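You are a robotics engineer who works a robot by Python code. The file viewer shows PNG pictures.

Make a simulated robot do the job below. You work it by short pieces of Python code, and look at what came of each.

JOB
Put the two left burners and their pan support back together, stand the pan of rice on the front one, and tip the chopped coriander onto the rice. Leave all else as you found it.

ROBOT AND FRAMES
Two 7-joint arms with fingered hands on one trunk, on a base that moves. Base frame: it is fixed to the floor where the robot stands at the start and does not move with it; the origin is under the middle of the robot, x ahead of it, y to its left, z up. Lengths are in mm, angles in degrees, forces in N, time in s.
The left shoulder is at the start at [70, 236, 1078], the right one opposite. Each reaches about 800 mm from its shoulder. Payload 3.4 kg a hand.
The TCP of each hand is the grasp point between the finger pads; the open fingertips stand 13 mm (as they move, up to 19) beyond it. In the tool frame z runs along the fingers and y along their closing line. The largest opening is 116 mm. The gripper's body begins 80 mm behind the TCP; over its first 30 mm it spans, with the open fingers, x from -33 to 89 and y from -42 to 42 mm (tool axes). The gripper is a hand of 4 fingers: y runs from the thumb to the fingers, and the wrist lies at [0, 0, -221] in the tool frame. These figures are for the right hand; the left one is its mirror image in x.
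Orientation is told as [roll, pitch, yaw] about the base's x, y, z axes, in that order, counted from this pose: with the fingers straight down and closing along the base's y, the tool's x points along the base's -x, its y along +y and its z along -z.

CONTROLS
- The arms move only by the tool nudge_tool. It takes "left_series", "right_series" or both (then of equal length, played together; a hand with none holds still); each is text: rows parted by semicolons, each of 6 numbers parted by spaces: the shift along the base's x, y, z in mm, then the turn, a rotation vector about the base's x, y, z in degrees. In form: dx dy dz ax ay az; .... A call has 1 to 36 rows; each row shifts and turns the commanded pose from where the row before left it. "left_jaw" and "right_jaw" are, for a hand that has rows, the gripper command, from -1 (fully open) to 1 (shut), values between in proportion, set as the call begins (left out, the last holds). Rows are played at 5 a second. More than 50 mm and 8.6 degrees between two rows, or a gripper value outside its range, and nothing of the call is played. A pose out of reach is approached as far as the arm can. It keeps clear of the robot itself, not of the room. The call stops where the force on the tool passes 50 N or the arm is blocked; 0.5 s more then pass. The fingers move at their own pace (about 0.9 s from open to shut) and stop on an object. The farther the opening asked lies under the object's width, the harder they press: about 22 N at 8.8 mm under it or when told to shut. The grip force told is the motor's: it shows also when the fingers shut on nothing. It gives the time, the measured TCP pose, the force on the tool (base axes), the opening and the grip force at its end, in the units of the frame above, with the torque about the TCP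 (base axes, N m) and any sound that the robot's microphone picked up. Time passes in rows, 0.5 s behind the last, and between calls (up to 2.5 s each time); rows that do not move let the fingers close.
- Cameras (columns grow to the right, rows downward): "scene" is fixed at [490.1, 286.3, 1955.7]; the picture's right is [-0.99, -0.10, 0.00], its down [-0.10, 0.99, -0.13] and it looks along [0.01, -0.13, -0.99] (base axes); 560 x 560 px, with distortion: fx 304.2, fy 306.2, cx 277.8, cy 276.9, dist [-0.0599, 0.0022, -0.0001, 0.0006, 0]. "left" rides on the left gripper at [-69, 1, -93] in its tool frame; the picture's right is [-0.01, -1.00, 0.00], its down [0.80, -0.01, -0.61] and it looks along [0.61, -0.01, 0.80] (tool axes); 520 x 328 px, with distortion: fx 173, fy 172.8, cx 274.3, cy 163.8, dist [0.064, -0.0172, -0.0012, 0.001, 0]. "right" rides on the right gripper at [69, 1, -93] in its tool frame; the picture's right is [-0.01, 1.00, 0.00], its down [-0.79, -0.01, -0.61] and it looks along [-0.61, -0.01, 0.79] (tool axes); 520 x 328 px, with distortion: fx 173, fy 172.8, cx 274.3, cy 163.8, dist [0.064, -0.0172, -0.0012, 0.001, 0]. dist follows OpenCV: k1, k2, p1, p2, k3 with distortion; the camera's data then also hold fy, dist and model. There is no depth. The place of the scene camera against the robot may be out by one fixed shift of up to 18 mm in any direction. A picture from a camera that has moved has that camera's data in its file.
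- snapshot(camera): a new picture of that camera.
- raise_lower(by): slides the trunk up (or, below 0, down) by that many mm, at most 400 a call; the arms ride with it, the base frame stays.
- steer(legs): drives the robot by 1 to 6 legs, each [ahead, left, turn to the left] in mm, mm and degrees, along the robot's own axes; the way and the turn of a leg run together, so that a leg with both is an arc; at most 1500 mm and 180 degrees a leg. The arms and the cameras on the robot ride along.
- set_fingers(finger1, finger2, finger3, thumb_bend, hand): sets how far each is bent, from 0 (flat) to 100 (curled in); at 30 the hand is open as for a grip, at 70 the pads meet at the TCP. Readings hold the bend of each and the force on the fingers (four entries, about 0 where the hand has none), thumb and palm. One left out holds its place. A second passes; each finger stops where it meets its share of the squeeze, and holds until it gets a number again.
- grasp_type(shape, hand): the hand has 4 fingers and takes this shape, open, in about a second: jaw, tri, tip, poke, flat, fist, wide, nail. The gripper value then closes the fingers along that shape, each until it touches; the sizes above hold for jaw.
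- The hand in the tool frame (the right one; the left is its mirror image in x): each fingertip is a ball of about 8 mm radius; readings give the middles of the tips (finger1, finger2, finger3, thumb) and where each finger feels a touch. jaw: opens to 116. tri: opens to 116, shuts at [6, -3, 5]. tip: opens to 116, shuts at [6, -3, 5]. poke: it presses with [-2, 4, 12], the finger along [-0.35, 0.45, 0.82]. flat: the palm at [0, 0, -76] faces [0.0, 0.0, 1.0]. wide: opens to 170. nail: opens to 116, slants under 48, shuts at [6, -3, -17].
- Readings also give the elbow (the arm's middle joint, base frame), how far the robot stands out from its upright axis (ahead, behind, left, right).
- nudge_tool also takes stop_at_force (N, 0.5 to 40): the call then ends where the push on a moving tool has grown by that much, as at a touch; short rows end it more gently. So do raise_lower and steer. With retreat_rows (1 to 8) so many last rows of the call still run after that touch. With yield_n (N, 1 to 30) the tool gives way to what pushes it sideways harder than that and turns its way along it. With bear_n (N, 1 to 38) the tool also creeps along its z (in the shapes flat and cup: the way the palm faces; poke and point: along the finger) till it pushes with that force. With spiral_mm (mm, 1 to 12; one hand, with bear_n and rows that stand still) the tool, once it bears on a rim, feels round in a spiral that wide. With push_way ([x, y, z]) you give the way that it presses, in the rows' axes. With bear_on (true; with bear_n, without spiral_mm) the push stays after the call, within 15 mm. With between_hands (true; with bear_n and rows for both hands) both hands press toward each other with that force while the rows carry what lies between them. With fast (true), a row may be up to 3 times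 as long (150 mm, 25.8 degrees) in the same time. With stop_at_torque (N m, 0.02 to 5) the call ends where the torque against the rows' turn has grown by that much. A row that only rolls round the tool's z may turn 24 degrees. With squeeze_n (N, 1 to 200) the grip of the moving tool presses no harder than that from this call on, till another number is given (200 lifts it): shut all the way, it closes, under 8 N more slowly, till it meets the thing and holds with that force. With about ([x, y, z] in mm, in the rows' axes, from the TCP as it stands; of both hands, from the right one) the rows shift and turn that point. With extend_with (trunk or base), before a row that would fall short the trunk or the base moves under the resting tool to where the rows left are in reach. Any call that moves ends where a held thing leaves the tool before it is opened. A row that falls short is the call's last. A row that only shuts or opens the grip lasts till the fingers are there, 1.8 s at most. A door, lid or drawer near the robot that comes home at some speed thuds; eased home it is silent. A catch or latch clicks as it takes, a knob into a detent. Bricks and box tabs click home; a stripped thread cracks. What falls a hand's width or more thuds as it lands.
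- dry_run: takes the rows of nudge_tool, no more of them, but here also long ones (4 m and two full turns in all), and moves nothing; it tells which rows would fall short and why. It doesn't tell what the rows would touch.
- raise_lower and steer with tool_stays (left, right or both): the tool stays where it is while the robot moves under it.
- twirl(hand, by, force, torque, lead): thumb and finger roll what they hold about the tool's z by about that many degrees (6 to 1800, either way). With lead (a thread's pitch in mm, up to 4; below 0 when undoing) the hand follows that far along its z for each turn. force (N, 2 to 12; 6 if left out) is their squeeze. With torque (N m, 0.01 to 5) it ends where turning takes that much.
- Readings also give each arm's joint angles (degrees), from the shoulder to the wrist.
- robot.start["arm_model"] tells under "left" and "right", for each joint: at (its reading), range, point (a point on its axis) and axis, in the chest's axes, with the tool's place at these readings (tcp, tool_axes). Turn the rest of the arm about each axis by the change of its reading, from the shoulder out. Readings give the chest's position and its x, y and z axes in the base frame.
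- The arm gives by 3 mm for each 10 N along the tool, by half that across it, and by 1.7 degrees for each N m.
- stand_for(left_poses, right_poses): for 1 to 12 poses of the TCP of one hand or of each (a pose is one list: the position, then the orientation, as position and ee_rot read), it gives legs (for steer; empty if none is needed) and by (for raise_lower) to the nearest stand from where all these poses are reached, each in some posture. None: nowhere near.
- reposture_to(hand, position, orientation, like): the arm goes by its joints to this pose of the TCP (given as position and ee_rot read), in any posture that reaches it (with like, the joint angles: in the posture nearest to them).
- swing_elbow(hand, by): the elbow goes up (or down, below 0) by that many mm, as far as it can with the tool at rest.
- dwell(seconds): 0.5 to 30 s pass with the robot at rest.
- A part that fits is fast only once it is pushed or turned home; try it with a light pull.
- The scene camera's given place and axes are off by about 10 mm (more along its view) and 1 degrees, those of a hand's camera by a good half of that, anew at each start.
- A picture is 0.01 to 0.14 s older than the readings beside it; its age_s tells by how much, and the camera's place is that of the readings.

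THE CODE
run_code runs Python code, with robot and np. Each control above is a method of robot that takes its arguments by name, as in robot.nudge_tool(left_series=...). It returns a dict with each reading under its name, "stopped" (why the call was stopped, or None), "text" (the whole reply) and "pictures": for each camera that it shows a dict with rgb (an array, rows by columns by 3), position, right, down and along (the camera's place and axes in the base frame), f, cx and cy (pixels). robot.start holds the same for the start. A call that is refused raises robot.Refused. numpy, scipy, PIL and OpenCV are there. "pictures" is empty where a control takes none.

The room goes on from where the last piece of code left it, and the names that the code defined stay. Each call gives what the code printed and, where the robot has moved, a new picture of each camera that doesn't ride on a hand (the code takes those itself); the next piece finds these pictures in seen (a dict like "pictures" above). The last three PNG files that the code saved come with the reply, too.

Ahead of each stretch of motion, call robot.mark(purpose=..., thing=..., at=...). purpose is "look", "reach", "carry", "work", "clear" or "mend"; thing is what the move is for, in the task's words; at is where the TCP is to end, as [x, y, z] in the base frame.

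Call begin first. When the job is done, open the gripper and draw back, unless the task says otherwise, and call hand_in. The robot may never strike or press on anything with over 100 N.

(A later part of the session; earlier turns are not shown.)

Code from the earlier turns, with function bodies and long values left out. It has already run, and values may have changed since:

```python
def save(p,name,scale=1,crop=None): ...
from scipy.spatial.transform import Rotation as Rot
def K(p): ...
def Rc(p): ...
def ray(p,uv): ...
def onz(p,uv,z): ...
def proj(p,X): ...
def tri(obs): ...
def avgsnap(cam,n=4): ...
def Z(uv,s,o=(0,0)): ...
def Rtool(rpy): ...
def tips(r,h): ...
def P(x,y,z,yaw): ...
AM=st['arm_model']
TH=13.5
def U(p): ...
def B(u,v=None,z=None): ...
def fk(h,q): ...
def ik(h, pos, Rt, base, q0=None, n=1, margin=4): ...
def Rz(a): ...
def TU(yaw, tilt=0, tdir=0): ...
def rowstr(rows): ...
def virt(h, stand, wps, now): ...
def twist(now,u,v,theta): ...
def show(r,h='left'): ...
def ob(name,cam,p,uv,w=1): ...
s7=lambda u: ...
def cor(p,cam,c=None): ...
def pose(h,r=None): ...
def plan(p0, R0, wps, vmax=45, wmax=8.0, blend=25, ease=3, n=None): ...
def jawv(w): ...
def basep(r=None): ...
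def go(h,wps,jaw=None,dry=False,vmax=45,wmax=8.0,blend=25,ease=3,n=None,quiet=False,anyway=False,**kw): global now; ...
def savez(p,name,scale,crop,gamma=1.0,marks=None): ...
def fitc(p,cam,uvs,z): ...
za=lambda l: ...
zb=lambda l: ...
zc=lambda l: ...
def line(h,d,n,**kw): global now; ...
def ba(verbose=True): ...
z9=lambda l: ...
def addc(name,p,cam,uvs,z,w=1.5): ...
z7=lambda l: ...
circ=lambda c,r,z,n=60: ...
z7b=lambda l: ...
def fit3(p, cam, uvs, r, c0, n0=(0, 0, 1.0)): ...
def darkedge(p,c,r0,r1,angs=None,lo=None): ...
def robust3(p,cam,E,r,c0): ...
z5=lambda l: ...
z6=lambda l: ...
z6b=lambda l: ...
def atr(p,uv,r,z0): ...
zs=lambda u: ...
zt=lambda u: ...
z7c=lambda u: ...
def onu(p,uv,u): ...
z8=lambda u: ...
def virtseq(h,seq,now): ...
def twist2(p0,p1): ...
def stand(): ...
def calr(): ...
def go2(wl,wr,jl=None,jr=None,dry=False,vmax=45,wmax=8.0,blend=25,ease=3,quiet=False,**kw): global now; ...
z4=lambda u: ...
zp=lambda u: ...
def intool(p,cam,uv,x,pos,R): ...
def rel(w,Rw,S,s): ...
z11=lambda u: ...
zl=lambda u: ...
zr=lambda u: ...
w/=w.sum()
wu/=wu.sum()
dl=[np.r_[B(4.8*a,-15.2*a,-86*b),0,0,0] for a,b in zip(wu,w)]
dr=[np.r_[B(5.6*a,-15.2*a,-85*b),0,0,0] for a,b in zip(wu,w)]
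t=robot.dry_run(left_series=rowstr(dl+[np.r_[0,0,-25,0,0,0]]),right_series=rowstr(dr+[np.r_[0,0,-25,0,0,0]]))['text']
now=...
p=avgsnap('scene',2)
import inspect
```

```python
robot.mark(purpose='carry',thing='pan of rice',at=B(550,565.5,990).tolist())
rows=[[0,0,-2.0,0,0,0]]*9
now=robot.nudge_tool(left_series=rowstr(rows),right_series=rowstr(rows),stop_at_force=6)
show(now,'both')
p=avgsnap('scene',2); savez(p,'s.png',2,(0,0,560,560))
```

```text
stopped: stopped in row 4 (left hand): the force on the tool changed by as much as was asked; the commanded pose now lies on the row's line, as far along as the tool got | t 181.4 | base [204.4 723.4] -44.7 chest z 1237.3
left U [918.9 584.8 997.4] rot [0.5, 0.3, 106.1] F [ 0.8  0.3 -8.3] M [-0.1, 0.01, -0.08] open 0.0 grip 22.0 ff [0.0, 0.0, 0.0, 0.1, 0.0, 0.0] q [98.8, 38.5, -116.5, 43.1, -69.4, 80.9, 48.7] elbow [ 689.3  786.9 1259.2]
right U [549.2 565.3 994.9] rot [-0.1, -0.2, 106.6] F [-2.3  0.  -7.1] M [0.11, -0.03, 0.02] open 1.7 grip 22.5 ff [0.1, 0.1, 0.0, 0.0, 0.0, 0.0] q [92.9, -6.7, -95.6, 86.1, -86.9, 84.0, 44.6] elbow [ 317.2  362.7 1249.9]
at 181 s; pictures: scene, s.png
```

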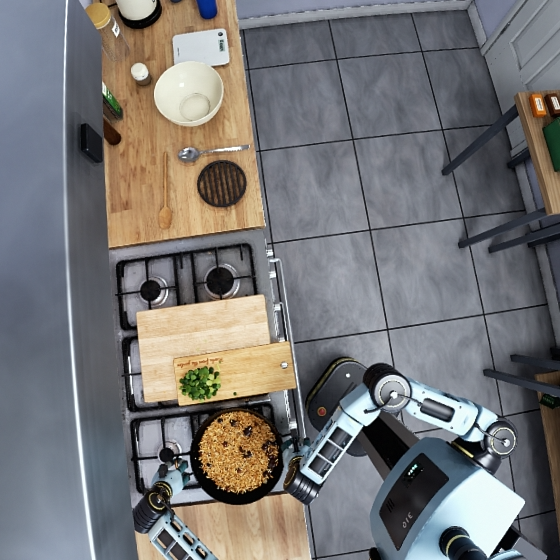

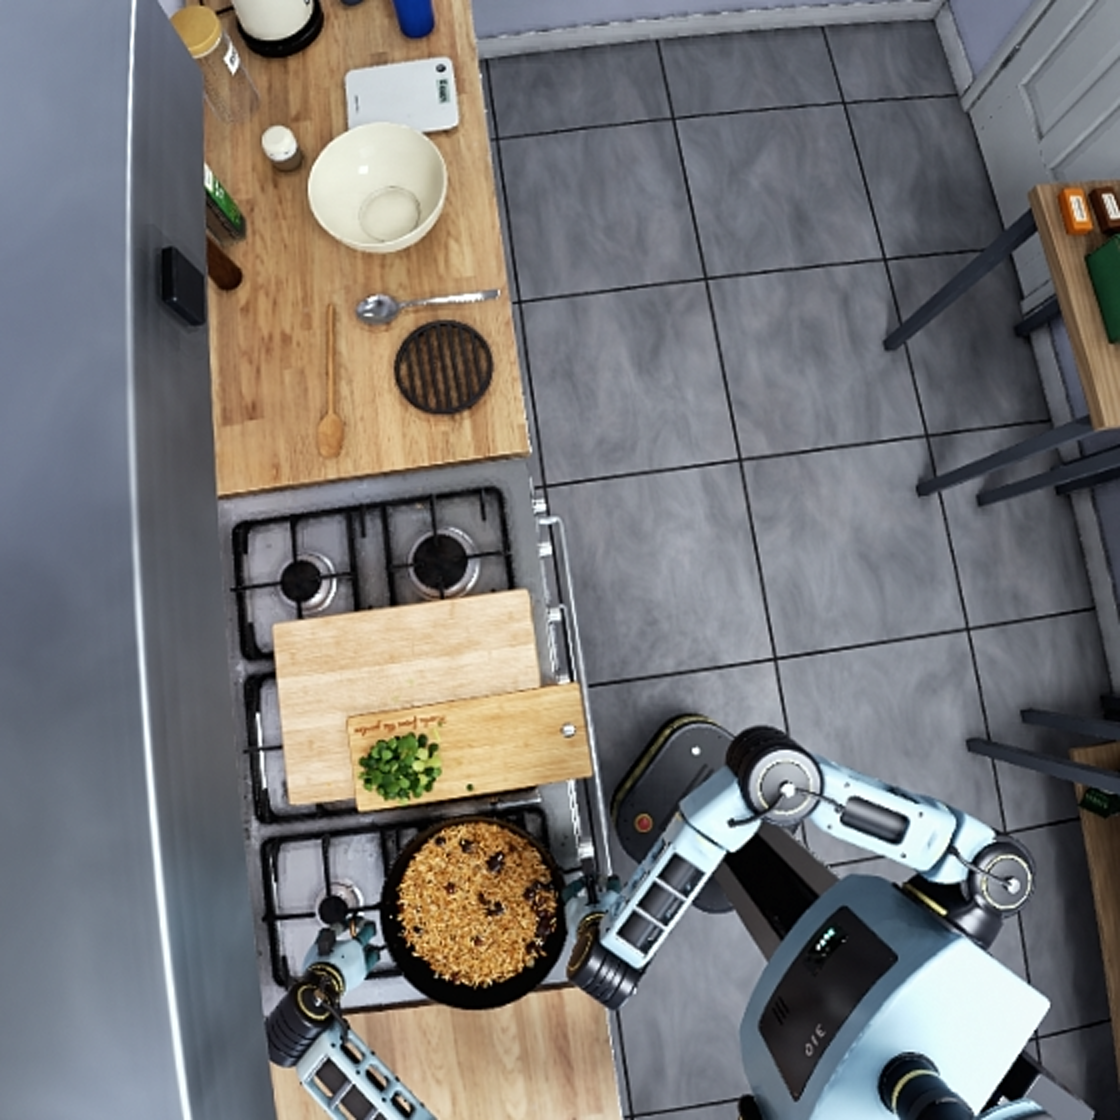

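```python
rl=[[0,0,-1.6,0,0,0]]*4+[[0]*6]*2
rr=[[0,0,-1.2,0,0,0]]*4+[[0]*6]*2
now=robot.nudge_tool(left_series=rowstr(rl),right_series=rowstr(rr))
show(now,'both')
pl=avgsnap('left',2); pr=avgsnap('right',2)
savez(pl,'l.png',2,(0,0,520,328),0.7); savez(pr,'r.png',2,(0,0,520,328),0.7)
```

```text
stopped: stopped in row 6 (right hand): the held thing left the tool; the commanded pose is now the measured one | t 183.2 | base [204.4 723.4] -44.7 chest z 1236.8
left U [916.9 586.3 993.1] rot [0.4, 0.2, 106.2] F [-0.1  0.3 -0.5] M [-0.01, 0.04, 0.02] open 0.0 grip 22.2 ff [0.0, 0.1, 0.0, 0.0, 0.0, 0.0] q [98.1, 38.3, -116.4, 42.7, -69.5, 80.5, 48.7] elbow [ 686.1  787.  1256.4]
right U [547.6 565.5 993.7] rot [-0.2, -0.1, 106.6] F [-0.1 -0.3  0.2] M [-0.02, -0.01, -0.01] open 0.0 grip 17.9 ff [0.0, 0.0, 0.1, 0.1, 0.0, 0.0] q [92.6, -7.1, -96.0, 85.6, -87.1, 83.7, 44.5] elbow [ 316.6  362.9 1250.2]
  > left_mean force: [2.34, 0.64, -0.76]
  > right_mean force: [-1.22, -0.21, -1.07]
at 183 s; pictures: scene, l.png, r.png
```

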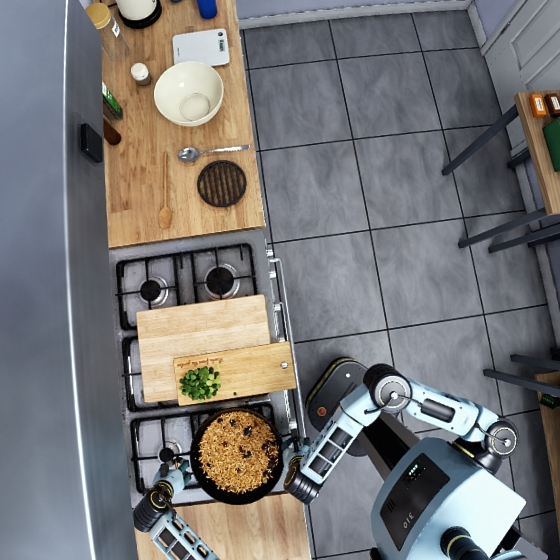

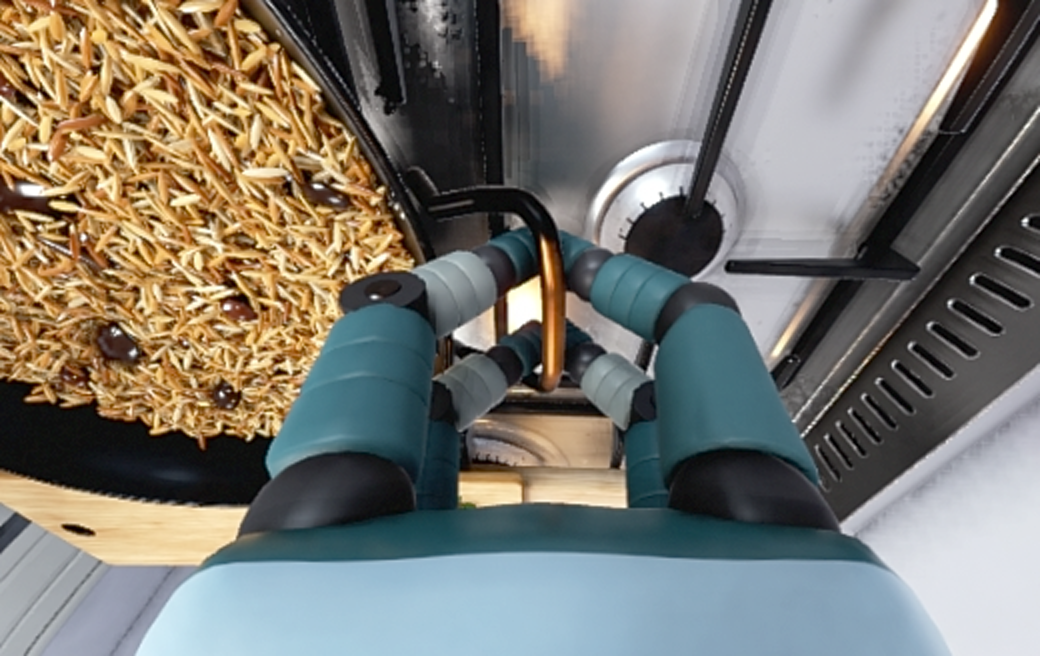

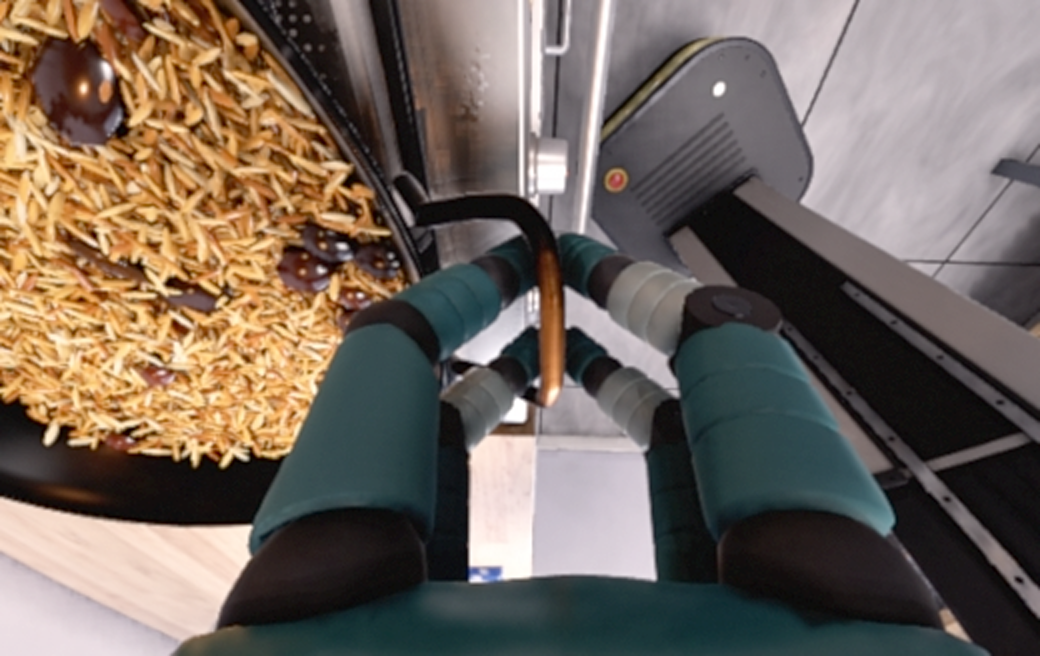

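```python
def RB(yaw,pitch,flip=1):
    return TU(yaw+90*flip,90+pitch,yaw)
PC=np.array([732.5,576.])
def tipseq(psi,flip,al=21,L=336):
    d=np.array([np.cos(np.radians(psi)),np.sin(np.radians(psi)),0])
    lip=np.r_[PC,0]-25*d
    s=[((490,324,965),RB(1.3,8,flip)),((572,325,962),RB(1.3,8,flip)),((572,325,990),RB(1.3,al,flip)),((565,322,1030),RB(5,al,flip))]
    for b,zl in ((0,1025),(20,1010),(40,1000),(58,1000)):
        s.append((lip-L*np.cos(np.radians(b))*d+[0,0,zl+L*np.sin(np.radians(b))],RB(psi,al-b,flip)))
    return s
rg=np.array(AM['right']['range'])
def evalst(st,cz,psi,flip,q0=None,verbose=False):
    b=B(st[0],st[1],0);base=(b[0],b[1],st[2]+TH,cz);q=np.array(q0 if q0 is not None else [60,20,-30,80,0,-30,0.]);mm=999;tr=0
    for i,(w,R) in enumerate(tipseq(psi,flip)):
        e,q2=ik('right',B(w),R,base,q,n=3 if i==0 else 1,margin=6)
        if e>2: return None
        if i: tr+=np.abs(q2-q).sum()
        q=q2;mm=min(mm,(np.minimum(q-rg[:,0],rg[:,1]-q)).min())
        if verbose: print(np.round(w),np.round(q))
    return mm,tr
import time
t0=time.time();res=[]
for flip in (1,-1):
  for st in [(0,400,20),(0,500,0),(-50,500,0),(50,450,0),(100,400,0),(100,500,-20),(0,330,30),(-50,400,10),(100,300,20),(-80,300,30)]:
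    for cz in (1130,1240):
        r=evalst(st,cz,50,flip)
        print(flip,st,cz,None if r is None else np.round(r))
print(time.time()-t0)
```

```text
1 (0, 400, 20) 1130 None
1 (0, 400, 20) 1240 [  6. 811.]
1 (0, 500, 0) 1130 None
1 (0, 500, 0) 1240 [ 23. 770.]
1 (-50, 500, 0) 1130 None
1 (-50, 500, 0) 1240 None
1 (50, 450, 0) 1130 [  6. 831.]
1 (50, 450, 0) 1240 [ 12. 667.]
1 (100, 400, 0) 1130 None
1 (100, 400, 0) 1240 None
1 (100, 500, -20) 1130 None
1 (100, 500, -20) 1240 [  6. 799.]
1 (0, 330, 30) 1130 None
1 (0, 330, 30) 1240 None
1 (-50, 400, 10) 1130 [ 18. 785.]
1 (-50, 400, 10) 1240 [ 24. 677.]
1 (100, 300, 20) 1130 None
1 (100, 300, 20) 1240 None
1 (-80, 300, 30) 1130 [  6. 844.]
1 (-80, 300, 30) 1240 [  6. 915.]
-1 (0, 400, 20) 1130 None
-1 (0, 400, 20) 1240 None
-1 (0, 500, 0) 1130 None
-1 (0, 500, 0) 1240 None
-1 (-50, 500, 0) 1130 None
-1 (-50, 500, 0) 1240 None
-1 (50, 450, 0) 1130 None
-1 (50, 450, 0) 1240 None
-1 (100, 400, 0) 1130 None
-1 (100, 400, 0) 1240 None
-1 (100, 500, -20) 1130 [  6. 852.]
-1 (100, 500, -20) 1240 None
-1 (0, 330, 30) 1130 None
-1 (0, 330, 30) 1240 None
-1 (-50, 400, 10) 1130 None
-1 (-50, 400, 10) 1240 None
-1 (100, 300, 20) 1130 None
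-1 (100, 300, 20) 1240 None
-1 (-80, 300, 30) 1130 None
-1 (-80, 300, 30) 1240 None
62.69967985153198
at 183 s; pictures: none, as the robot has not moved
```

```python
S0=stand();print(S0)
def vdry(st,dz,psi,flip=1):
    seq=[((*S0,0),(547.6,565.5,1060),TU(93)),((*[(a+b)/2 for a,b in zip(S0,st)],dz/2),(480,450,1060),TU(92,45,0))]+[((*st,dz),w,R) for w,R in tipseq(psi,flip)]
    rows=virtseq('right',seq,now)
    d=robot.dry_run(right_series=rowstr(rows));return d
for st in [(0,500,0),(-30,500,0),(20,560,-10),(0,560,-10),(-40,420,10),(30,620,-20),(0,460,0)]:
    for dz in (0,-50):
        d=vdry(st,dz,50);print(st,dz,d['text'][:260].replace('\n',' | '))
for st,cz in (((0,500,0),1237),((0,560,-10),1237),((-40,420,10),1237),((-20,480,0),1200)):
    print(st,cz,evalst(st,cz,50,1,q0=[30,10,-60,90,-90,40,90],verbose=True))
```

```text
(np.float64(205.48813917099596), np.float64(722.6979484266171), np.float64(-44.81060640775719))
(0, 500, 0) 0 right hand would fall short: row 3, 4, 5, 6, 7, 8, 9, 10 (row 3: joint 3, 4, 5 at its end (1 is at the shoulder); short by 136.0 mm and 37.0 degrees; another posture of the arm reaches the last pose; with extend_with the robot looks for a place from which the 
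(0, 500, 0) -50 right hand would fall short: row 3, 4, 5, 6, 7, 8, 9, 10 (row 3: joint 4 at its end (1 is at the shoulder); short by 149.0 mm and 43.0 degrees; another posture of the arm reaches the last pose; with extend_with the robot looks for a place from which the rows a
(-30, 500, 0) 0 right hand would fall short: row 3, 4, 5, 6, 7, 8, 9, 10 (row 3: joint 3, 5 at its end (1 is at the shoulder); short by 144.0 mm and 37.0 degrees; another posture of the arm reaches the last pose; with extend_with the robot looks for a place from which the row
(-30, 500, 0) -50 right hand would fall short: row 3, 4, 5, 6, 7, 8, 9, 10 (row 3: joint 3, 5 at its end (1 is at the shoulder); short by 124.0 mm and 32.0 degrees; another posture of the arm reaches the last pose; with extend_with the robot looks for a place from which the row
(20, 560, -10) 0 right hand would fall short: row 3, 4, 5, 6, 7, 8, 9, 10 (row 3: joint 5 at its end (1 is at the shoulder); short by 149.0 mm and 42.0 degrees; another posture of the arm reaches the last pose; with extend_with the robot looks for a place from which the rows a
(20, 560, -10) -50 right hand would fall short: row 3, 4, 5, 6, 7, 8, 9 (row 3: joint 4, 5 at its end (1 is at the shoulder); short by 132.0 mm and 39.0 degrees; another posture of the arm reaches the last pose; with extend_with the robot looks for a place from which the rows ar
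(0, 560, -10) 0 right hand would fall short: row 3, 4, 5, 6, 7, 8, 9 (row 3: joint 5 at its end (1 is at the shoulder); short by 153.0 mm and 42.0 degrees; another posture of the arm reaches the last pose; with extend_with the robot looks for a place from which the rows are i
(0, 560, -10) -50 right hand would fall short: row 3, 4, 5, 6, 7, 8, 9, 10 (row 3: joint 5 at its end (1 is at the shoulder); short by 135.0 mm and 39.0 degrees; another posture of the arm reaches the last pose; with extend_with the robot looks for a place from which the rows a
(-40, 420, 10) 0 right hand would fall short: row 3, 4, 5, 6, 7, 8, 9, 10 (row 3: joint 3, 5 at its end (1 is at the shoulder); short by 116.0 mm and 29.0 degrees; another posture of the arm reaches the last pose; with extend_with the robot looks for a place from which the row
(-40, 420, 10) -50 right hand would fall short: row 3, 4, 5, 6, 7, 8, 9, 10 (row 3: joint 3, 5 at its end (1 is at the shoulder); short by 97.0 mm and 25.0 degrees; another posture of the arm reaches the last pose; with extend_with the robot looks for a place from which the rows
(30, 620, -20) 0 right hand would fall short: row 3, 4, 5, 6, 7 (row 3: joint 5 at its end (1 is at the shoulder); short by 146.0 mm and 41.0 degrees; another posture of the arm reaches the last pose; with extend_with the robot looks for a place from which the rows are in reac
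(30, 620, -20) -50 right hand would fall short: row 3, 4, 5, 6, 7 (row 3: joint 5 at its end (1 is at the shoulder); short by 126.0 mm and 38.0 degrees; another posture of the arm reaches the last pose; with extend_with the robot looks for a place from which the rows are in reac
(0, 460, 0) 0 right hand would fall short: row 3, 4, 5, 6, 7, 8, 9, 10 (row 3: joint 3, 5 at its end (1 is at the shoulder); short by 108.0 mm and 30.0 degrees; another posture of the arm reaches the last pose; with extend_with the robot looks for a place from which the row
(0, 460, 0) -50 right hand would fall short: row 3, 4, 5, 6, 7, 8, 9, 10 (row 3: joint 3, 5 at its end (1 is at the shoulder); short by 88.0 mm and 26.0 degrees; another posture of the arm reaches the last pose; with extend_with the robot looks for a place from which the rows
[490 324 965] [ -26.    2.  -11.  112. -143.  -14.  -40.]
[572 325 962] [  -9.   -1.   -9.   98. -143.  -11.  -40.]
[572 325 990] [  -4.    6.  -16.   91. -146.  -29.  -30.]
[ 565  322 1030] [  -7.    9.  -14.  101. -145.  -21.  -30.]
[ 500.  299. 1025.] [   8.   57.  -39.   94. -158.  -50.   30.]
[ 513.  315. 1125.] [  24.   80.  -42.  118. -158.  -19.   50.]
[ 551.  360. 1216.] [ 81.  71. -71. 115. -76.  31. -12.]
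[ 602.  420. 1285.] [103.  43. -76.  87. -79.  60.  -3.]
(0, 500, 0) 1237 (np.float64(6.000000000000028), np.float64(858.5193936017388))
[490 324 965] [  -9.   28.  -30.  107. -101.  -26.  -61.]
[572 325 962] [   7.   20.  -32.   90. -103.  -22.  -57.]
[572 325 990] [  14.   24.  -42.   83. -117.  -39.  -38.]
[ 565  322 1030] [  12.   29.  -39.   93. -113.  -32.  -40.]
[ 500.  299. 1025.] [  38.   54.  -70.   79. -153.  -59.   35.]
[ 513.  315. 1125.] [  76.   71.  -94.  103. -158.  -31.   56.]
(0, 560, -10) 1237 None
[490 324 965] [ -23.  -13.   -7.  109. -151.  -16.  -43.]
[572 325 962] [  -6.  -13.   -1.   94. -150.  -13.  -43.]
[572 325 990] [  -2.   -4.   -8.   87. -153.  -30.  -34.]
[ 565  322 1030] [  -5.   -2.   -7.   98. -152.  -21.  -34.]
[ 500.  299. 1025.] [  -2.   51.  -27.   98. -158.  -42.   24.]
[ 513.  315. 1125.] [   2.   75.  -18.  122. -147.   -7.   35.]
[ 551.  360. 1216.] [  51.   62.  -35.  117. -103.   43.    5.]
[ 602.  420. 1285.] [  82.   33.  -44.   84. -106.   77.    3.]
(-40, 420, 10) 1237 (np.float64(6.395930637422936), np.float64(749.7391125283582))
[490 324 965] [ -23.   -9.   -9.  116. -158.   -5.  -34.]
[572 325 962] [  -6.  -11.   -5.  100. -158.   -3.  -34.]
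[572 325 990] [  -2.   -3.  -11.   94. -158.  -21.  -27.]
[ 565  322 1030] [  -3.   -0.  -10.  103. -156.  -12.  -25.]
[ 500.  299. 1025.] [  12.   57.  -38.   98. -158.  -42.   32.]
[ 513.  315. 1125.] [  53.   79.  -65.  118. -158.  -14.   56.]
[ 551.  360. 1216.] [ 77.  62. -59. 109. -83.  40.  -6.]
[ 602.  420. 1285.] [101.  32. -66.  75. -84.  68.  -4.]
(-20, 480, 0) 1200 (np.float64(6.000000000000028), np.float64(844.9624380846218))
at 183 s; pictures: scene
```

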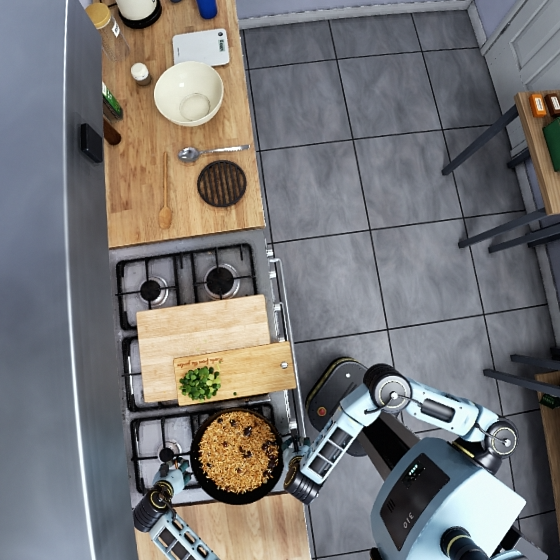

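```python
d=robot.dry_run(right_series='0 0 60 0 0 0');print({k:v for k,v in d.items() if k!='pictures'})
def fkj(h,q):
    A=AM[h];R=np.eye(3);t=np.zeros(3);ax=[];pt=[]
    for i in range(7):
        a=np.array(A['axis'][i],float);p_=np.array(A['point'][i],float)
        ax.append(R@a);pt.append(R@p_+t)
        th=np.radians(q[i]-A['at'][i]);Kx=np.array([[0,-a[2],a[1]],[a[2],0,-a[0]],[-a[1],a[0],0]]);Ri=np.eye(3)+np.sin(th)*Kx+(1-np.cos(th))*Kx@Kx
        t=R@(p_-Ri@p_)+t;R=R@Ri
    tcp=R@np.array(A['tcp'])+t;Rt=R@np.array(A['tool_axes']).T
    ax=np.array(ax);pt=np.array(pt);J=np.vstack([np.cross(ax,tcp-pt).T/250,ax.T])
    return tcp,Rt,J,pt
q=now['right_joint angles'];print(fkj('right',q)[:2],fk('right',q)[:2])
```

```text
{'stopped': None, 'text': 'every row is in reach\nright fingertips at the last pose, as now bent (base frame): [[402.0, 658.0, 1049.0], [391.0, 694.0, 1049.0], [402.0, 698.0, 1049.0], [413.0, 661.0, 1049.0]]', 'every row is in reach': '', 'right fingertips at the last pose, as now bent (base frame)': [[402.0, 658.0, 1049.0], [391.0, 694.0, 1049.0], [402.0, 698.0, 1049.0], [413.0, 661.0, 1049.0]]}
(array([ 352.2,  130.6, -242.1]), array([[ 0.7, -0.7,  0. ],
       [-0.7, -0.7,  0. ],
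       [ 0. , -0. , -1. ]])) (array([ 352.2,  130.6, -242.1]), array([[ 0.7, -0.7,  0. ],
       [-0.7, -0.7,  0. ],
       [ 0. , -0. , -1. ]]))
at 183 s; pictures: scene
```

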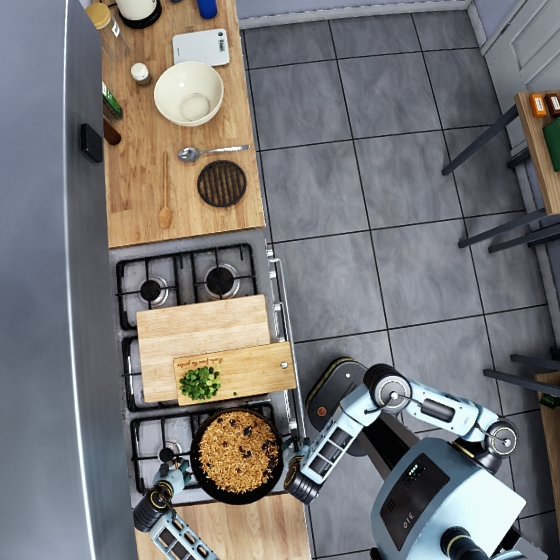

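```python
mid=rg.mean(1);half=(rg[:,1]-rg[:,0])/2
def step_to(q,p,R,it=4,k=0.03):
    for _ in range(it):
        a,b,J,pt=fkj('right',q);e=np.r_[(p-a)/250,Rot.from_matrix(R@b.T).as_rotvec()]
        Ji=J.T@np.linalg.inv(J@J.T+1e-4*np.eye(6));N=np.eye(7)-Ji@J
        x=(q-mid)/half;g=-(x**5)*k*4-0.2*k*x
        dq=Ji@e+N@g;m=np.abs(dq).max()
        if m>0.4:dq*=0.4/m
        q=np.clip(q+np.degrees(dq),rg[:,0],rg[:,1])
    a,b,J,pt=fkj('right',q)
    return q,np.linalg.norm(p-a)+200*Rot.from_matrix(R@b.T).magnitude(),pt
def dense(seq):
    out=[(np.array(seq[0][0],float),seq[0][1])]
    for (w0,R0),(w1,R1) in zip(seq[:-1],seq[1:]):
        w0=np.array(w0,float);w1=np.array(w1,float);rv=Rot.from_matrix(R1@R0.T).as_rotvec();n=int(np.ceil(max(np.linalg.norm(w1-w0)/50,np.degrees(np.linalg.norm(rv))/10,1)))
        for i in range(1,n+1): out.append((w0+(w1-w0)*i/n,Rot.from_rotvec(rv*i/n).as_matrix()@R0))
    return out
def simst(st,cz,D,q0,verbose=False,k=0.03):
    b=B(st[0],st[1],cz);Rb=Rz(st[2]+TH);q=np.array(q0,float);Q=[]
    for i,(w,R) in enumerate(D):
        q,e,pt=step_to(q,Rb.T@(B(w)-b),Rb.T@R,it=20 if i==0 else 3,k=k)
        if e>5: return None
        Q.append(q)
        if verbose: print(np.round(w),np.round(q),'elbow',np.round(U(Rb@pt[3]+b)))
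    Q=np.array(Q);return np.minimum(Q-rg[:,0],rg[:,1]-Q).min(),np.abs(Q[:,5]).min(),np.abs(np.diff(Q,axis=0)).max(),np.abs(np.diff(Q,axis=0)).sum(),Q[0]
t0=time.time();res=[]
import itertools
for psi in (25,45):
  for flip in (1,-1):
    D=dense(tipseq(psi,flip))
    for u,v,th in itertools.product((-80,20,120),(250,400,550,700),(-40,-15,10,35)):
      for cz in (1240,):
        for q0 in ([20,30,-40,90,-60,-40,-90*flip],[20,30,-40,90,60,40,60*flip],[20,30,-40,90,-100,40,60*flip]):
          r=simst((u,v,th),cz,D,q0)
          if r is not None: res.append((psi,flip,u,v,th,cz)+r)
print(time.time()-t0,len(res))
res.sort(key=lambda r:-min(r[6],r[7]))
for r in res[:30]: print(r[:6],np.round(r[6:10]),np.round(r[10]))
```

```text
34.662073373794556 60
(45, -1, 120, 700, -40, 1240) [ 37.  23.  16. 684.] [ 20.  41. -60.  97.  57.  25. -17.]
(45, -1, 20, 700, -15, 1240) [ 21.  25.  21. 784.] [  0.  50. -35. 100.  72.  31. -29.]
(45, -1, -80, 250, 10, 1240) [ 20.  26.  32. 935.] [ 19.   4. -57.  77. -83. -63.  99.]
(25, -1, -80, 550, -15, 1240) [ 18.  28.  32. 859.] [ 20.  24. -52.  86. -89. -32. 121.]
(25, 1, -80, 550, -15, 1240) [ 18.  26.  36. 879.] [ 21.  24. -52.  86. -89. -32. -59.]
(25, -1, 20, 550, -40, 1240) [ 13.  24.  35. 916.] [ 26.  14. -70.  85. -95. -27. 125.]
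(25, 1, 20, 550, -40, 1240) [ 13.  21.  42. 955.] [ 25.  14. -69.  85. -97. -26. -55.]
(25, 1, 20, 550, -40, 1240) [ 13.  13.  47. 993.] [  11.    6.  -50.   85. -131.  -13.  -37.]
(25, -1, -80, 700, -15, 1240) [ 25.  12.  25. 756.] [ 22.  38. -44.  79.  67.  26. -23.]
(45, -1, 120, 550, -40, 1240) [ 18.  12.  17. 774.] [  2.  25. -56. 106.  69.  20. -53.]
(25, 1, -80, 550, -15, 1240) [ 18.  12.  49. 939.] [   5.    5.  -24.   86. -137.  -12.  -36.]
(25, 1, -80, 250, 35, 1240) [ 11.  60.  17. 585.] [ -1.  23. -38. 101. -82. -74. -83.]
(25, -1, -80, 250, 35, 1240) [ 11.  59.  18. 602.] [ -1.  23. -37. 101. -82. -73.  96.]
(45, -1, -80, 550, -15, 1240) [ 11.  17.  25. 887.] [ 12.  17. -39.  86.  77.  23. -57.]
(45, 1, 20, 250, 10, 1240) [ 11.  34.  30. 784.] [  6.   6. -62.  91. -90. -71. -86.]
(45, -1, 20, 250, 10, 1240) [ 11.  34.  30. 782.] [  6.   6. -62.  91. -90. -71.  94.]
(25, 1, -80, 400, 10, 1240) [ 10.  45.  24. 670.] [  5.  27. -45. 100. -81. -55. -77.]
(25, -1, -80, 400, 10, 1240) [ 10.  44.  24. 679.] [  4.  27. -44. 100. -82. -54. 103.]
(45, 1, 120, 250, -15, 1240) [  9.  28.  37. 829.] [  1.  -3. -80.  86. -99. -65. -85.]
(45, 1, 120, 550, -40, 1240) [  8.  13.  16. 793.] [  -5.   19.  -48.  106. -133.  -13.  -38.]
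(45, 1, 120, 550, -40, 1240) [  8.  17.  17. 772.] [  11.   29.  -66.  106. -100.  -27.  -59.]
(25, 1, 20, 400, -15, 1240) [  8.  37.  27. 719.] [  9.  15. -64.  97. -88. -48. -79.]
(45, -1, -80, 250, 35, 1240) [  7.  39.  31. 856.] [ -1.  23. -37. 101. -82. -73.  96.]
(45, 1, -80, 250, 35, 1240) [  7.  39.  31. 857.] [ -1.  23. -38. 101. -82. -74. -83.]
(45, -1, 120, 250, -15, 1240) [  7.  29.  35. 824.] [  1.  -3. -81.  86. -98. -65.  95.]
(45, 1, -80, 250, 10, 1240) [  6.  26.  32. 947.] [ 19.   4. -57.  77. -83. -64. -81.]
(25, -1, -80, 700, 10, 1240) [  5.   6.  27. 850.] [-26.  64. -13.  98.  89.  47. -28.]
(25, 1, -80, 700, 10, 1240) [  6.   5.  20. 749.] [-20.  70. -24.  98. -85. -54. -27.]
(45, -1, 20, 550, -15, 1240) [  5.   7.  29. 884.] [ -5.  27. -37. 106.  79.  27. -62.]
(45, -1, 120, 700, -15, 1240) [  4.  33.  18. 709.] [-20.  65. -32. 113.  75.  46. -30.]
at 183 s; pictures: none, as the robot has not moved
```

```python
t0=time.time();res=[]
for psi in (35,45,55):
  for flip in (1,-1):
    D=dense(tipseq(psi,flip))
    for u,v,th in list(itertools.product((60,130,205),(640,722),(-55,-45,-30))):
      for cz in (1150,1237):
        for q0 in ([20,41,-60,97,57,25,-17+(flip>0)*170],[20,41,-60,97,-110,-25,-17+(flip<0)*170]):
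          r=simst((u,v,th),cz,D,q0)
          if r is not None: res.append((psi,flip,u,v,th,cz)+r)
print(time.time()-t0,len(res))
res.sort(key=lambda r:-min(r[6],r[7]))
for r in res[:30]: print(r[:6],np.round(r[6:10]),np.round(r[10]))
r=res[0];simst(r[2:5],r[5],dense(tipseq(r[0],r[1])),r[10],True)
```

```text
31.098117351531982 110
(35, -1, 205, 722, -55, 1237) [ 29.  25.  15. 616.] [ 31.  42. -73.  96.  42.  27.   2.]
(45, -1, 205, 722, -55, 1237) [ 33.  25.  14. 608.] [ 31.  42. -73.  96.  42.  27.   2.]
(45, -1, 130, 722, -30, 1237) [ 25.  25.  18. 722.] [  6.  55. -48. 104.  63.  31. -19.]
(45, -1, 205, 722, -45, 1237) [ 35.  24.  16. 648.] [ 19.  52. -63. 104.  50.  30.  -7.]
(45, -1, 60, 722, -30, 1237) [ 38.  24.  16. 714.] [ 17.  43. -51.  93.  60.  25. -17.]
(45, -1, 130, 722, -45, 1237) [ 34.  24.  15. 656.] [ 27.  39. -65.  92.  50.  25.  -6.]
(55, -1, 205, 640, -30, 1237) [ 23.  27.  20. 783.] [-13.  58. -46. 120.  66.  39. -36.]
(35, -1, 130, 722, -55, 1237) [ 23.  25.  13. 633.] [ 38.  28. -75.  82.  43.  25.   3.]
(55, -1, 205, 722, -30, 1237) [ 22.  31.  19. 744.] [ -5.  68. -47. 113.  64.  43. -19.]
(35, -1, 60, 722, -45, 1237) [ 22.  23.  15. 699.] [ 36.  27. -68.  78.  48.  24.  -3.]
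(35, -1, 130, 722, -45, 1237) [ 26.  21.  16. 669.] [ 27.  39. -65.  92.  50.  25.  -6.]
(45, -1, 130, 640, -30, 1237) [ 21.  20.  22. 796.] [ -3.  44. -44. 112.  66.  26. -37.]
(55, -1, 130, 640, -30, 1237) [ 32.  20.  20. 786.] [ -3.  44. -44. 112.  66.  26. -37.]
(45, -1, 205, 640, -45, 1237) [ 28.  19.  17. 712.] [  6.  46. -58. 112.  56.  25. -26.]
(55, -1, 205, 640, -45, 1237) [ 32.  19.  19. 724.] [  6.  46. -58. 112.  56.  25. -26.]
(45, -1, 60, 640, -30, 1237) [ 28.  19.  17. 764.] [  7.  33. -45. 100.  65.  20. -37.]
(45, -1, 205, 640, -55, 1237) [ 31.  18.  16. 645.] [ 18.  38. -68. 105.  49.  21. -17.]
(55, -1, 205, 640, -55, 1237) [ 21.  18.  23. 723.] [ 18.  38. -68. 105.  49.  21. -17.]
(45, -1, 130, 640, -45, 1237) [ 29.  18.  17. 695.] [ 14.  32. -58. 101.  56.  19. -26.]
(35, -1, 60, 722, -30, 1237) [ 23.  17.  23. 754.] [ 17.  43. -51.  93.  60.  25. -17.]
(35, -1, 205, 722, -45, 1237) [ 17.  24.  24. 696.] [ 19.  52. -63. 104.  50.  30.  -7.]
(55, -1, 60, 640, -30, 1237) [ 16.  19.  30. 862.] [  7.  33. -45. 100.  65.  20. -37.]
(55, -1, 205, 722, -30, 1150) [ 15.  19.  26. 814.] [-13.  82. -33. 129.  81.  41. -27.]
(45, 1, 205, 640, -55, 1237) [ 14.  25.  17. 634.] [  28.   40.  -80.  105. -116.  -27.  -27.]
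(45, -1, 130, 640, -55, 1237) [ 13.  18.  15. 662.] [ 25.  24. -69.  92.  50.  18. -17.]
(45, 1, 130, 640, -45, 1150) [ 13.  15.  33. 690.] [ -5.  13. -28. 116.  72. -16. 120.]
(55, 1, 205, 640, -55, 1237) [ 13.  25.  23. 721.] [  28.   40.  -80.  105. -116.  -27.  -27.]
(35, -1, 130, 640, -55, 1237) [ 14.  12.  16. 686.] [ 25.  24. -69.  92.  50.  18. -17.]
(35, 1, 205, 722, -55, 1150) [ 12.  16.  17. 645.] [  41.   49.  -75.  111. -113.  -19.  -14.]
(35, -1, 130, 722, -55, 1150) [ 17.  11.  19. 653.] [ 39.  32. -67.  98.  55.  11.  -7.]
[490. 324. 965.] [ 30.  41. -71.  96.  40.  26.   4.] elbow [ -11.  342. 1049.]
[531. 324. 964.] [ 33.  33. -72.  88.  39.  25.   5.] elbow [  27.  344. 1039.]
[572. 325. 962.] [ 36.  25. -73.  80.  38.  24.   6.] elbow [  67.  347. 1035.]
[572. 325. 976.] [ 36.  23. -72.  76.  37.  32.   7.] elbow [  75.  352. 1031.]
[572. 325. 990.] [ 36.  21. -72.  72.  35.  40.   8.] elbow [  86.  359. 1027.]
[ 565.  322. 1030.] [ 39.  26. -72.  80.  35.  36.  13.] elbow [  71.  338. 1044.]
[ 522.  338. 1028.] [ 44.  34. -80.  84.  30.  44.  24.] elbow [  43.  317. 1066.]
[ 480.  353. 1027.] [ 47.  40. -85.  86.  24.  53.  33.] elbow [  23.  305. 1085.]
[ 437.  369. 1025.] [ 50.  44. -89.  87.  18.  62.  40.] elbow [   8.  299. 1098.]
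[ 442.  373. 1058.] [ 56.  50. -89.  97.  15.  51.  47.] elbow [ -10.  288. 1127.]
[ 448.  377. 1092.] [ 64.  54. -90. 105.  11.  42.  56.] elbow [ -21.  279. 1156.]
[ 453.  381. 1125.] [ 74.  56. -93. 111.   5.  35.  68.] elbow [ -25.  272. 1189.]
[ 469.  392. 1155.] [ 87.  54. -98. 114.  -2.  29.  83.] elbow [ -12.  265. 1225.]
[ 485.  403. 1186.] [ 101.   50. -104.  115.   -8.   27.   98.] elbow [   6.  263. 1271.]
[ 501.  414. 1216.] [ 115.   44. -109.  112.  -11.   27.  111.] elbow [  27.  271. 1321.]
[ 523.  429. 1239.] [ 124.   35. -112.  107.  -12.   29.  121.] elbow [  56.  287. 1363.]
[ 545.  444. 1262.] [ 131.   26. -113.  100.  -12.   34.  129.] elbow [  86.  312. 1398.]
[ 566.  460. 1285.] [ 136.   17. -113.   91.  -12.   41.  135.] elbow [ 117.  340. 1423.]
at 183 s; pictures: none, as the robot has not moved
```

```python
bp=basep();Rb=Rz(bp[2]);b0=np.array([bp[0],bp[1],bp[3]])
def tob(w,R): return Rb.T@(B(w)-b0),Rb.T@R
def frb(q):
    a,b,_,pt=fkj('right',q);return U(Rb@a+b0),Rb@b,U(Rb@pt[3]+b0),U(Rb@pt[6]+b0)
qa,e,_=step_to(np.array(now['right_joint angles']),*tob((547.6,565.5,1060),pose('right')[1]),it=6,k=0)
qb,e2,_=step_to(np.array([19,52,-63,104,50,30,-7.]),*tob((480,324,965),RB(1.3,8,-1)),it=10,k=0)
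print(qa,qb,e,e2)
JP=[]
for s in np.linspace(0,1,11):
    w,R,el,wr=frb(qa+(qb-qa)*s);JP.append((w,R));print(np.round(w),'z',np.round(U(R[:,2]),2),'el',np.round(el),'wr',np.round(wr))
def dryseq(seq,h='right'):
    p_,R_=pose(h);rows=[]
    for w,R in seq:
        rows.append(np.r_[B(np.array(w,float)-p_),Rot.from_matrix(R@R_.T).as_rotvec(degrees=True)]);p_=np.array(w,float);R_=R
    return robot.dry_run(**{h+'_series':rowstr(rows)})['text'].split('\n')[0]
print(dryseq(JP))
for psi in (35,45,55): print(psi,dryseq(JP[::2]+tipseq(psi,-1)))
```

```text
[ 98.2  -6.4 -89.6  85.  -81.8  90.   43.7] [ 17.4  54.7 -62.3 105.1  50.7  31.   -7.2] 2.6235844205591287e-13 4.218436986397072e-13
[ 548.  565. 1060.] z [ 0.  0. -1.] el [ 318.  363. 1276.] wr [ 547.  565. 1227.]
[ 516.  604. 1053.] z [-0.1  0.4 -0.9] el [ 303.  337. 1240.] wr [ 538.  542. 1206.]
[ 495.  632. 1069.] z [-0.2  0.7 -0.7] el [ 282.  317. 1203.] wr [ 528.  518. 1186.]
[ 488.  641. 1099.] z [-0.2  0.9 -0.4] el [ 255.  302. 1166.] wr [ 516.  491. 1165.]
[ 493.  628. 1130.] z [-0.1  1.  -0.1] el [ 223.  293. 1133.] wr [ 502.  463. 1142.]
[ 507.  593. 1151.] z [0.1 1.  0.2] el [ 187.  289. 1105.] wr [ 485.  432. 1114.]
[ 522.  541. 1153.] z [0.4 0.8 0.4] el [ 147.  289. 1082.] wr [ 463.  402. 1083.]
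[ 533.  480. 1132.] z [0.6 0.6 0.5] el [ 106.  293. 1068.] wr [ 435.  374. 1048.]
[ 531.  419. 1090.] z [0.8 0.4 0.5] el [  65.  299. 1061.] wr [ 401.  351. 1011.]
[ 514.  365. 1032.] z [0.9 0.2 0.3] el [  25.  306. 1062.] wr [361. 332. 975.]
[480. 324. 965.] z [1.  0.  0.1] el [ -12.  313. 1071.] wr [315. 320. 942.]
every row is in reach
35 every row is in reach
45 every row is in reach
55 every row is in reach
at 183 s; pictures: scene
```

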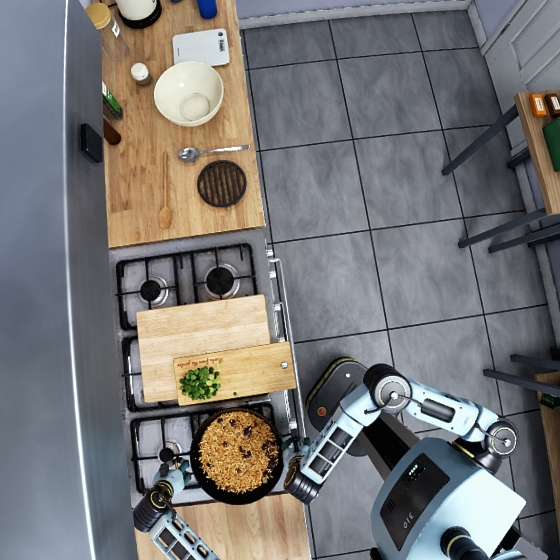

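```python
Ra=pose('right')[1];Rbb=RB(1.3,8,-1)
def simpath(seq,q0,verbose=True):
    q=np.array(q0,float)
    for w,R in dense(seq):
        q,e,pt=step_to(q,*tob(w,R),it=3)
        if verbose: print(np.round(w),np.round(q),round(e,1))
    return q
cands={}
for name,(tm,td,ym) in dict(a=(45,40,0),b=(50,60,10),c=(35,60,0),d=(60,60,0)).items():
    seq=[((547.6,565.5,1060),Ra),((525,500,1075),TU(50,tm*.5,td+15)),((505,435,1060),TU(ym,tm,td)),((485,365,1010),TU(-50,(tm+98)/2,td/2)),((480,324,965),Rbb)]
    cands[name]=seq
    print(name,dryseq(seq+tipseq(45,-1))[:200])
simpath(cands['b'],qa)
```

```text
a every row is in reach
b every row is in reach
c every row is in reach
d every row is in reach
[ 548.  566. 1060.] [ 99.  -6. -91.  85. -80.  89.  44.] 0.0
[ 543.  552. 1063.] [ 99.  -1. -90.  87. -77.  86.  49.] 0.0
[ 539.  539. 1066.] [ 98.   4. -90.  89. -75.  84.  54.] 0.0
[ 534.  526. 1069.] [ 97.   9. -89.  92. -72.  81.  60.] 0.0
[ 530.  513. 1072.] [ 95.  15. -89.  94. -70.  78.  65.] 0.0
[ 525.  500. 1075.] [ 94.  20. -88.  97. -68.  75.  70.] 0.0
[ 521.  487. 1072.] [ 91.  25. -87.  98. -66.  72.  73.] 0.0
[ 517.  474. 1069.] [ 89.  30. -86. 100. -64.  69.  76.] 0.0
[ 513.  461. 1066.] [ 86.  35. -85. 101. -62.  65.  78.] 0.0
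[ 509.  448. 1063.] [ 82.  40. -84. 103. -60.  62.  81.] 0.0
[ 505.  435. 1060.] [ 79.  44. -83. 104. -58.  58.  83.] 0.0
[ 502.  423. 1052.] [ 75.  49. -83. 106. -56.  53.  85.] 0.0
[ 498.  412. 1043.] [ 71.  53. -82. 108. -53.  47.  86.] 0.0
[ 495.  400. 1035.] [ 66.  56. -80. 109. -50.  42.  87.] 0.0
[ 492.  388. 1027.] [ 61.  59. -79. 110. -46.  36.  87.] 0.0
[ 488.  377. 1018.] [ 56.  62. -77. 112. -41.  30.  86.] 0.0
[ 485.  365. 1010.] [ 50.  64. -75. 113. -35.  25.  84.] 0.0
[484. 355. 999.] [ 34.  63. -63. 113. -22.  20.  68.] 0.0
[482. 344. 988.] [ 16.  58. -50. 111. -11.  19.  52.] 0.0
[481. 334. 976.] [  3.  50. -38. 109.  -6.  20.  41.] 0.0
[480. 324. 965.] [ -6.  40. -30. 105.  -3.  23.  33.] 0.0
at 183 s; pictures: scene
```

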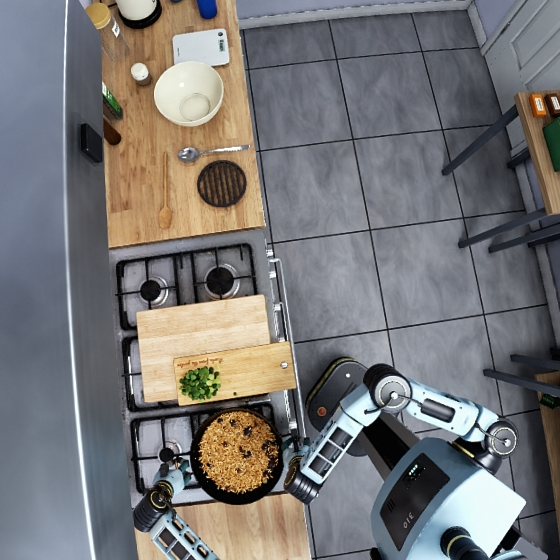

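```python
robot.mark(purpose='clear',thing='pan of rice',at=B(547.6,565.5,1045).tolist())
rows=[[0]*6]*3+[[0,0,5,0,0,0]]*10
now=robot.nudge_tool(left_series=rowstr(rows),right_series=rowstr(rows),left_jaw=jawv(21),right_jaw=jawv(21),stop_at_force=7)
show(now,'both')
pl=avgsnap('left',2); pr=avgsnap('right',2)
savez(pl,'l.png',2,(0,0,520,328),0.7); savez(pr,'r.png',2,(0,0,520,328),0.7)
```

```text
stopped: None | t 187.0 | base [204.4 723.4] -44.7 chest z 1236.8
left U [ 915.2  586.5 1044.6] rot [0.3, 0.2, 106.2] F [0.2 0.1 0.3] M [-0.02, 0.0, 0.03] open 21.1 grip 0.2 ff [0.1, 0.0, 0.0, 0.0, 0.1, 0.1] q [103.4, 38.4, -115.6, 42.9, -70.0, 86.1, 49.0] elbow [ 684.8  789.4 1278.4]
right U [ 547.4  564.9 1044. ] rot [0.0, 0.0, 106.7] F [ 0.3  0.4 -0.8] M [0.02, -0.0, -0.01] open 20.4 grip 0.0 ff [0.0, 0.0, 0.0, 0.0, 0.0, 0.0] q [97.0, -6.7, -91.0, 85.5, -83.1, 88.5, 44.1] elbow [ 315.7  361.9 1272.3]
at 187 s; pictures: scene, l.png, r.png
```

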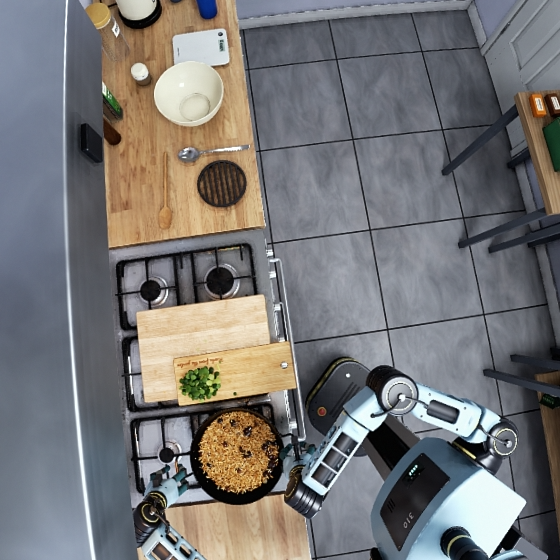

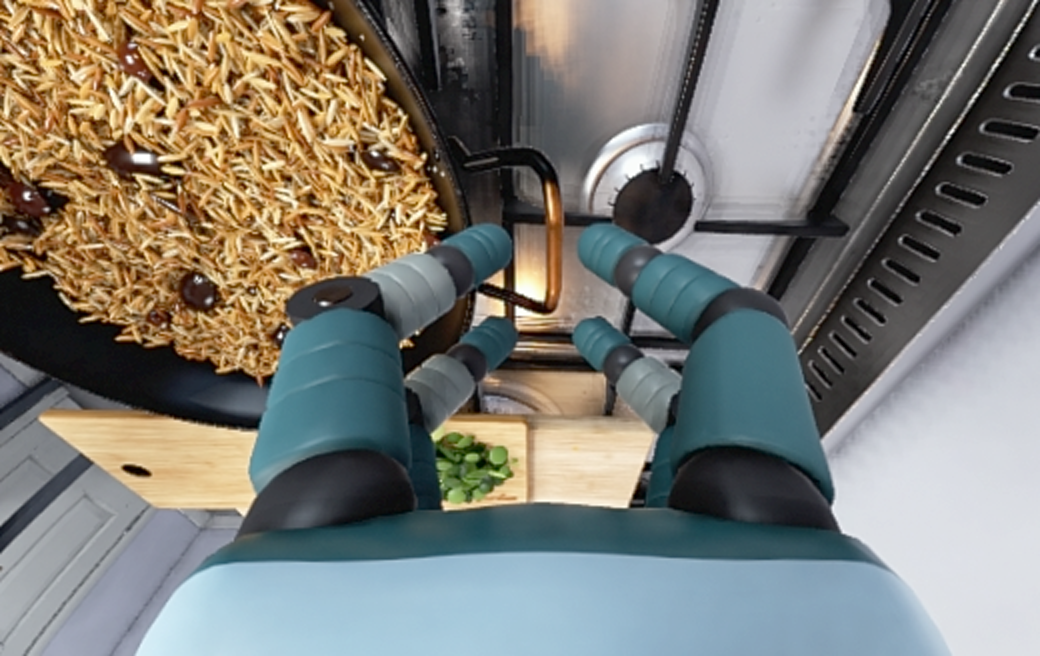

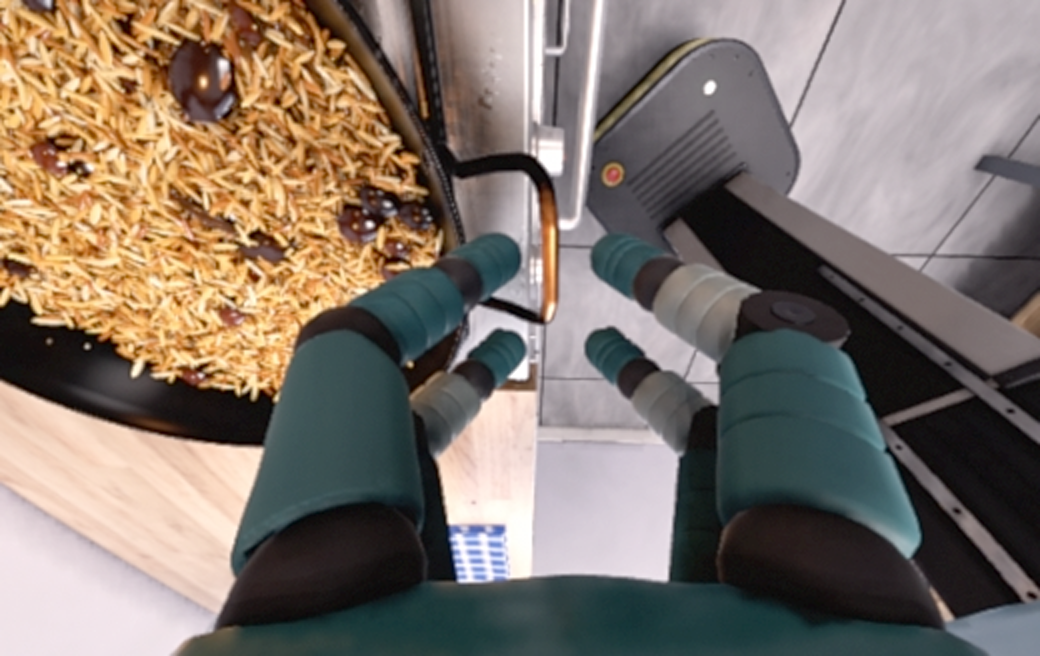

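```python
Rl=TU(75,22,255)
wl=[((890,640,1100),TU(88,6,255)),((790,800,1130),Rl)]
wr=[((525,500,1075),TU(50,30,75)),((505,435,1060),TU(0,60,60)),((485,365,1010),TU(-50,80,33)),((485,324,964),RB(1.3,8,-1))]
a=plan(*pose('left'),wl,45,8,25,3);b=plan(*pose('right'),wr,45,8,25,3);print(len(a),len(b))
print(dryseq(wr+tipseq(45,-1)), dryseq(wl,'left'))
robot.mark(purpose='reach',thing='board with the chopped coriander',at=B(485,324,964).tolist())
r=go2(wl,wr,jl=-1,jr=jawv(40),wmax=7.6)
if r is not None:
    pl=avgsnap('left',2); pr=avgsnap('right',3)
    savez(pl,'l.png',2,(0,0,520,328),0.8); savez(pr,'r.png',2,(0,0,520,328),0.8)
```

```text
10 27
every row is in reach every row is in reach
stopped: None | t 193.3 | base [204.4 723.4] -44.7 chest z 1234.5
left U [ 789.4  799.9 1129.7] rot [-0.1, 22.0, 88.5] F [-0.  -0.5  0.3] M [-0.02, -0.01, -0.03] open 115.6 grip 0.0 ff [0.0, 0.0, 0.0, 0.0, 0.0, 0.1] q [126.2, 103.0, -101.6, 102.6, -73.3, 102.7, 35.9] elbow [ 591.5 1053.1 1210.3]
right U [485.  325.  963.8] rot [97.4, 0.1, -75.2] F [ 0.4  0.  -0.1] M [-0.02, 0.0, 0.04] open 39.4 grip 0.0 ff [0.0, 0.0, 0.0, 0.1, 0.1, 0.0] q [-5.5, 37.6, -29.4, 105.5, -9.2, 21.1, 38.3] elbow [ -23.7  394.1 1004.2]
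at 193 s; pictures: scene, l.png, r.png
```

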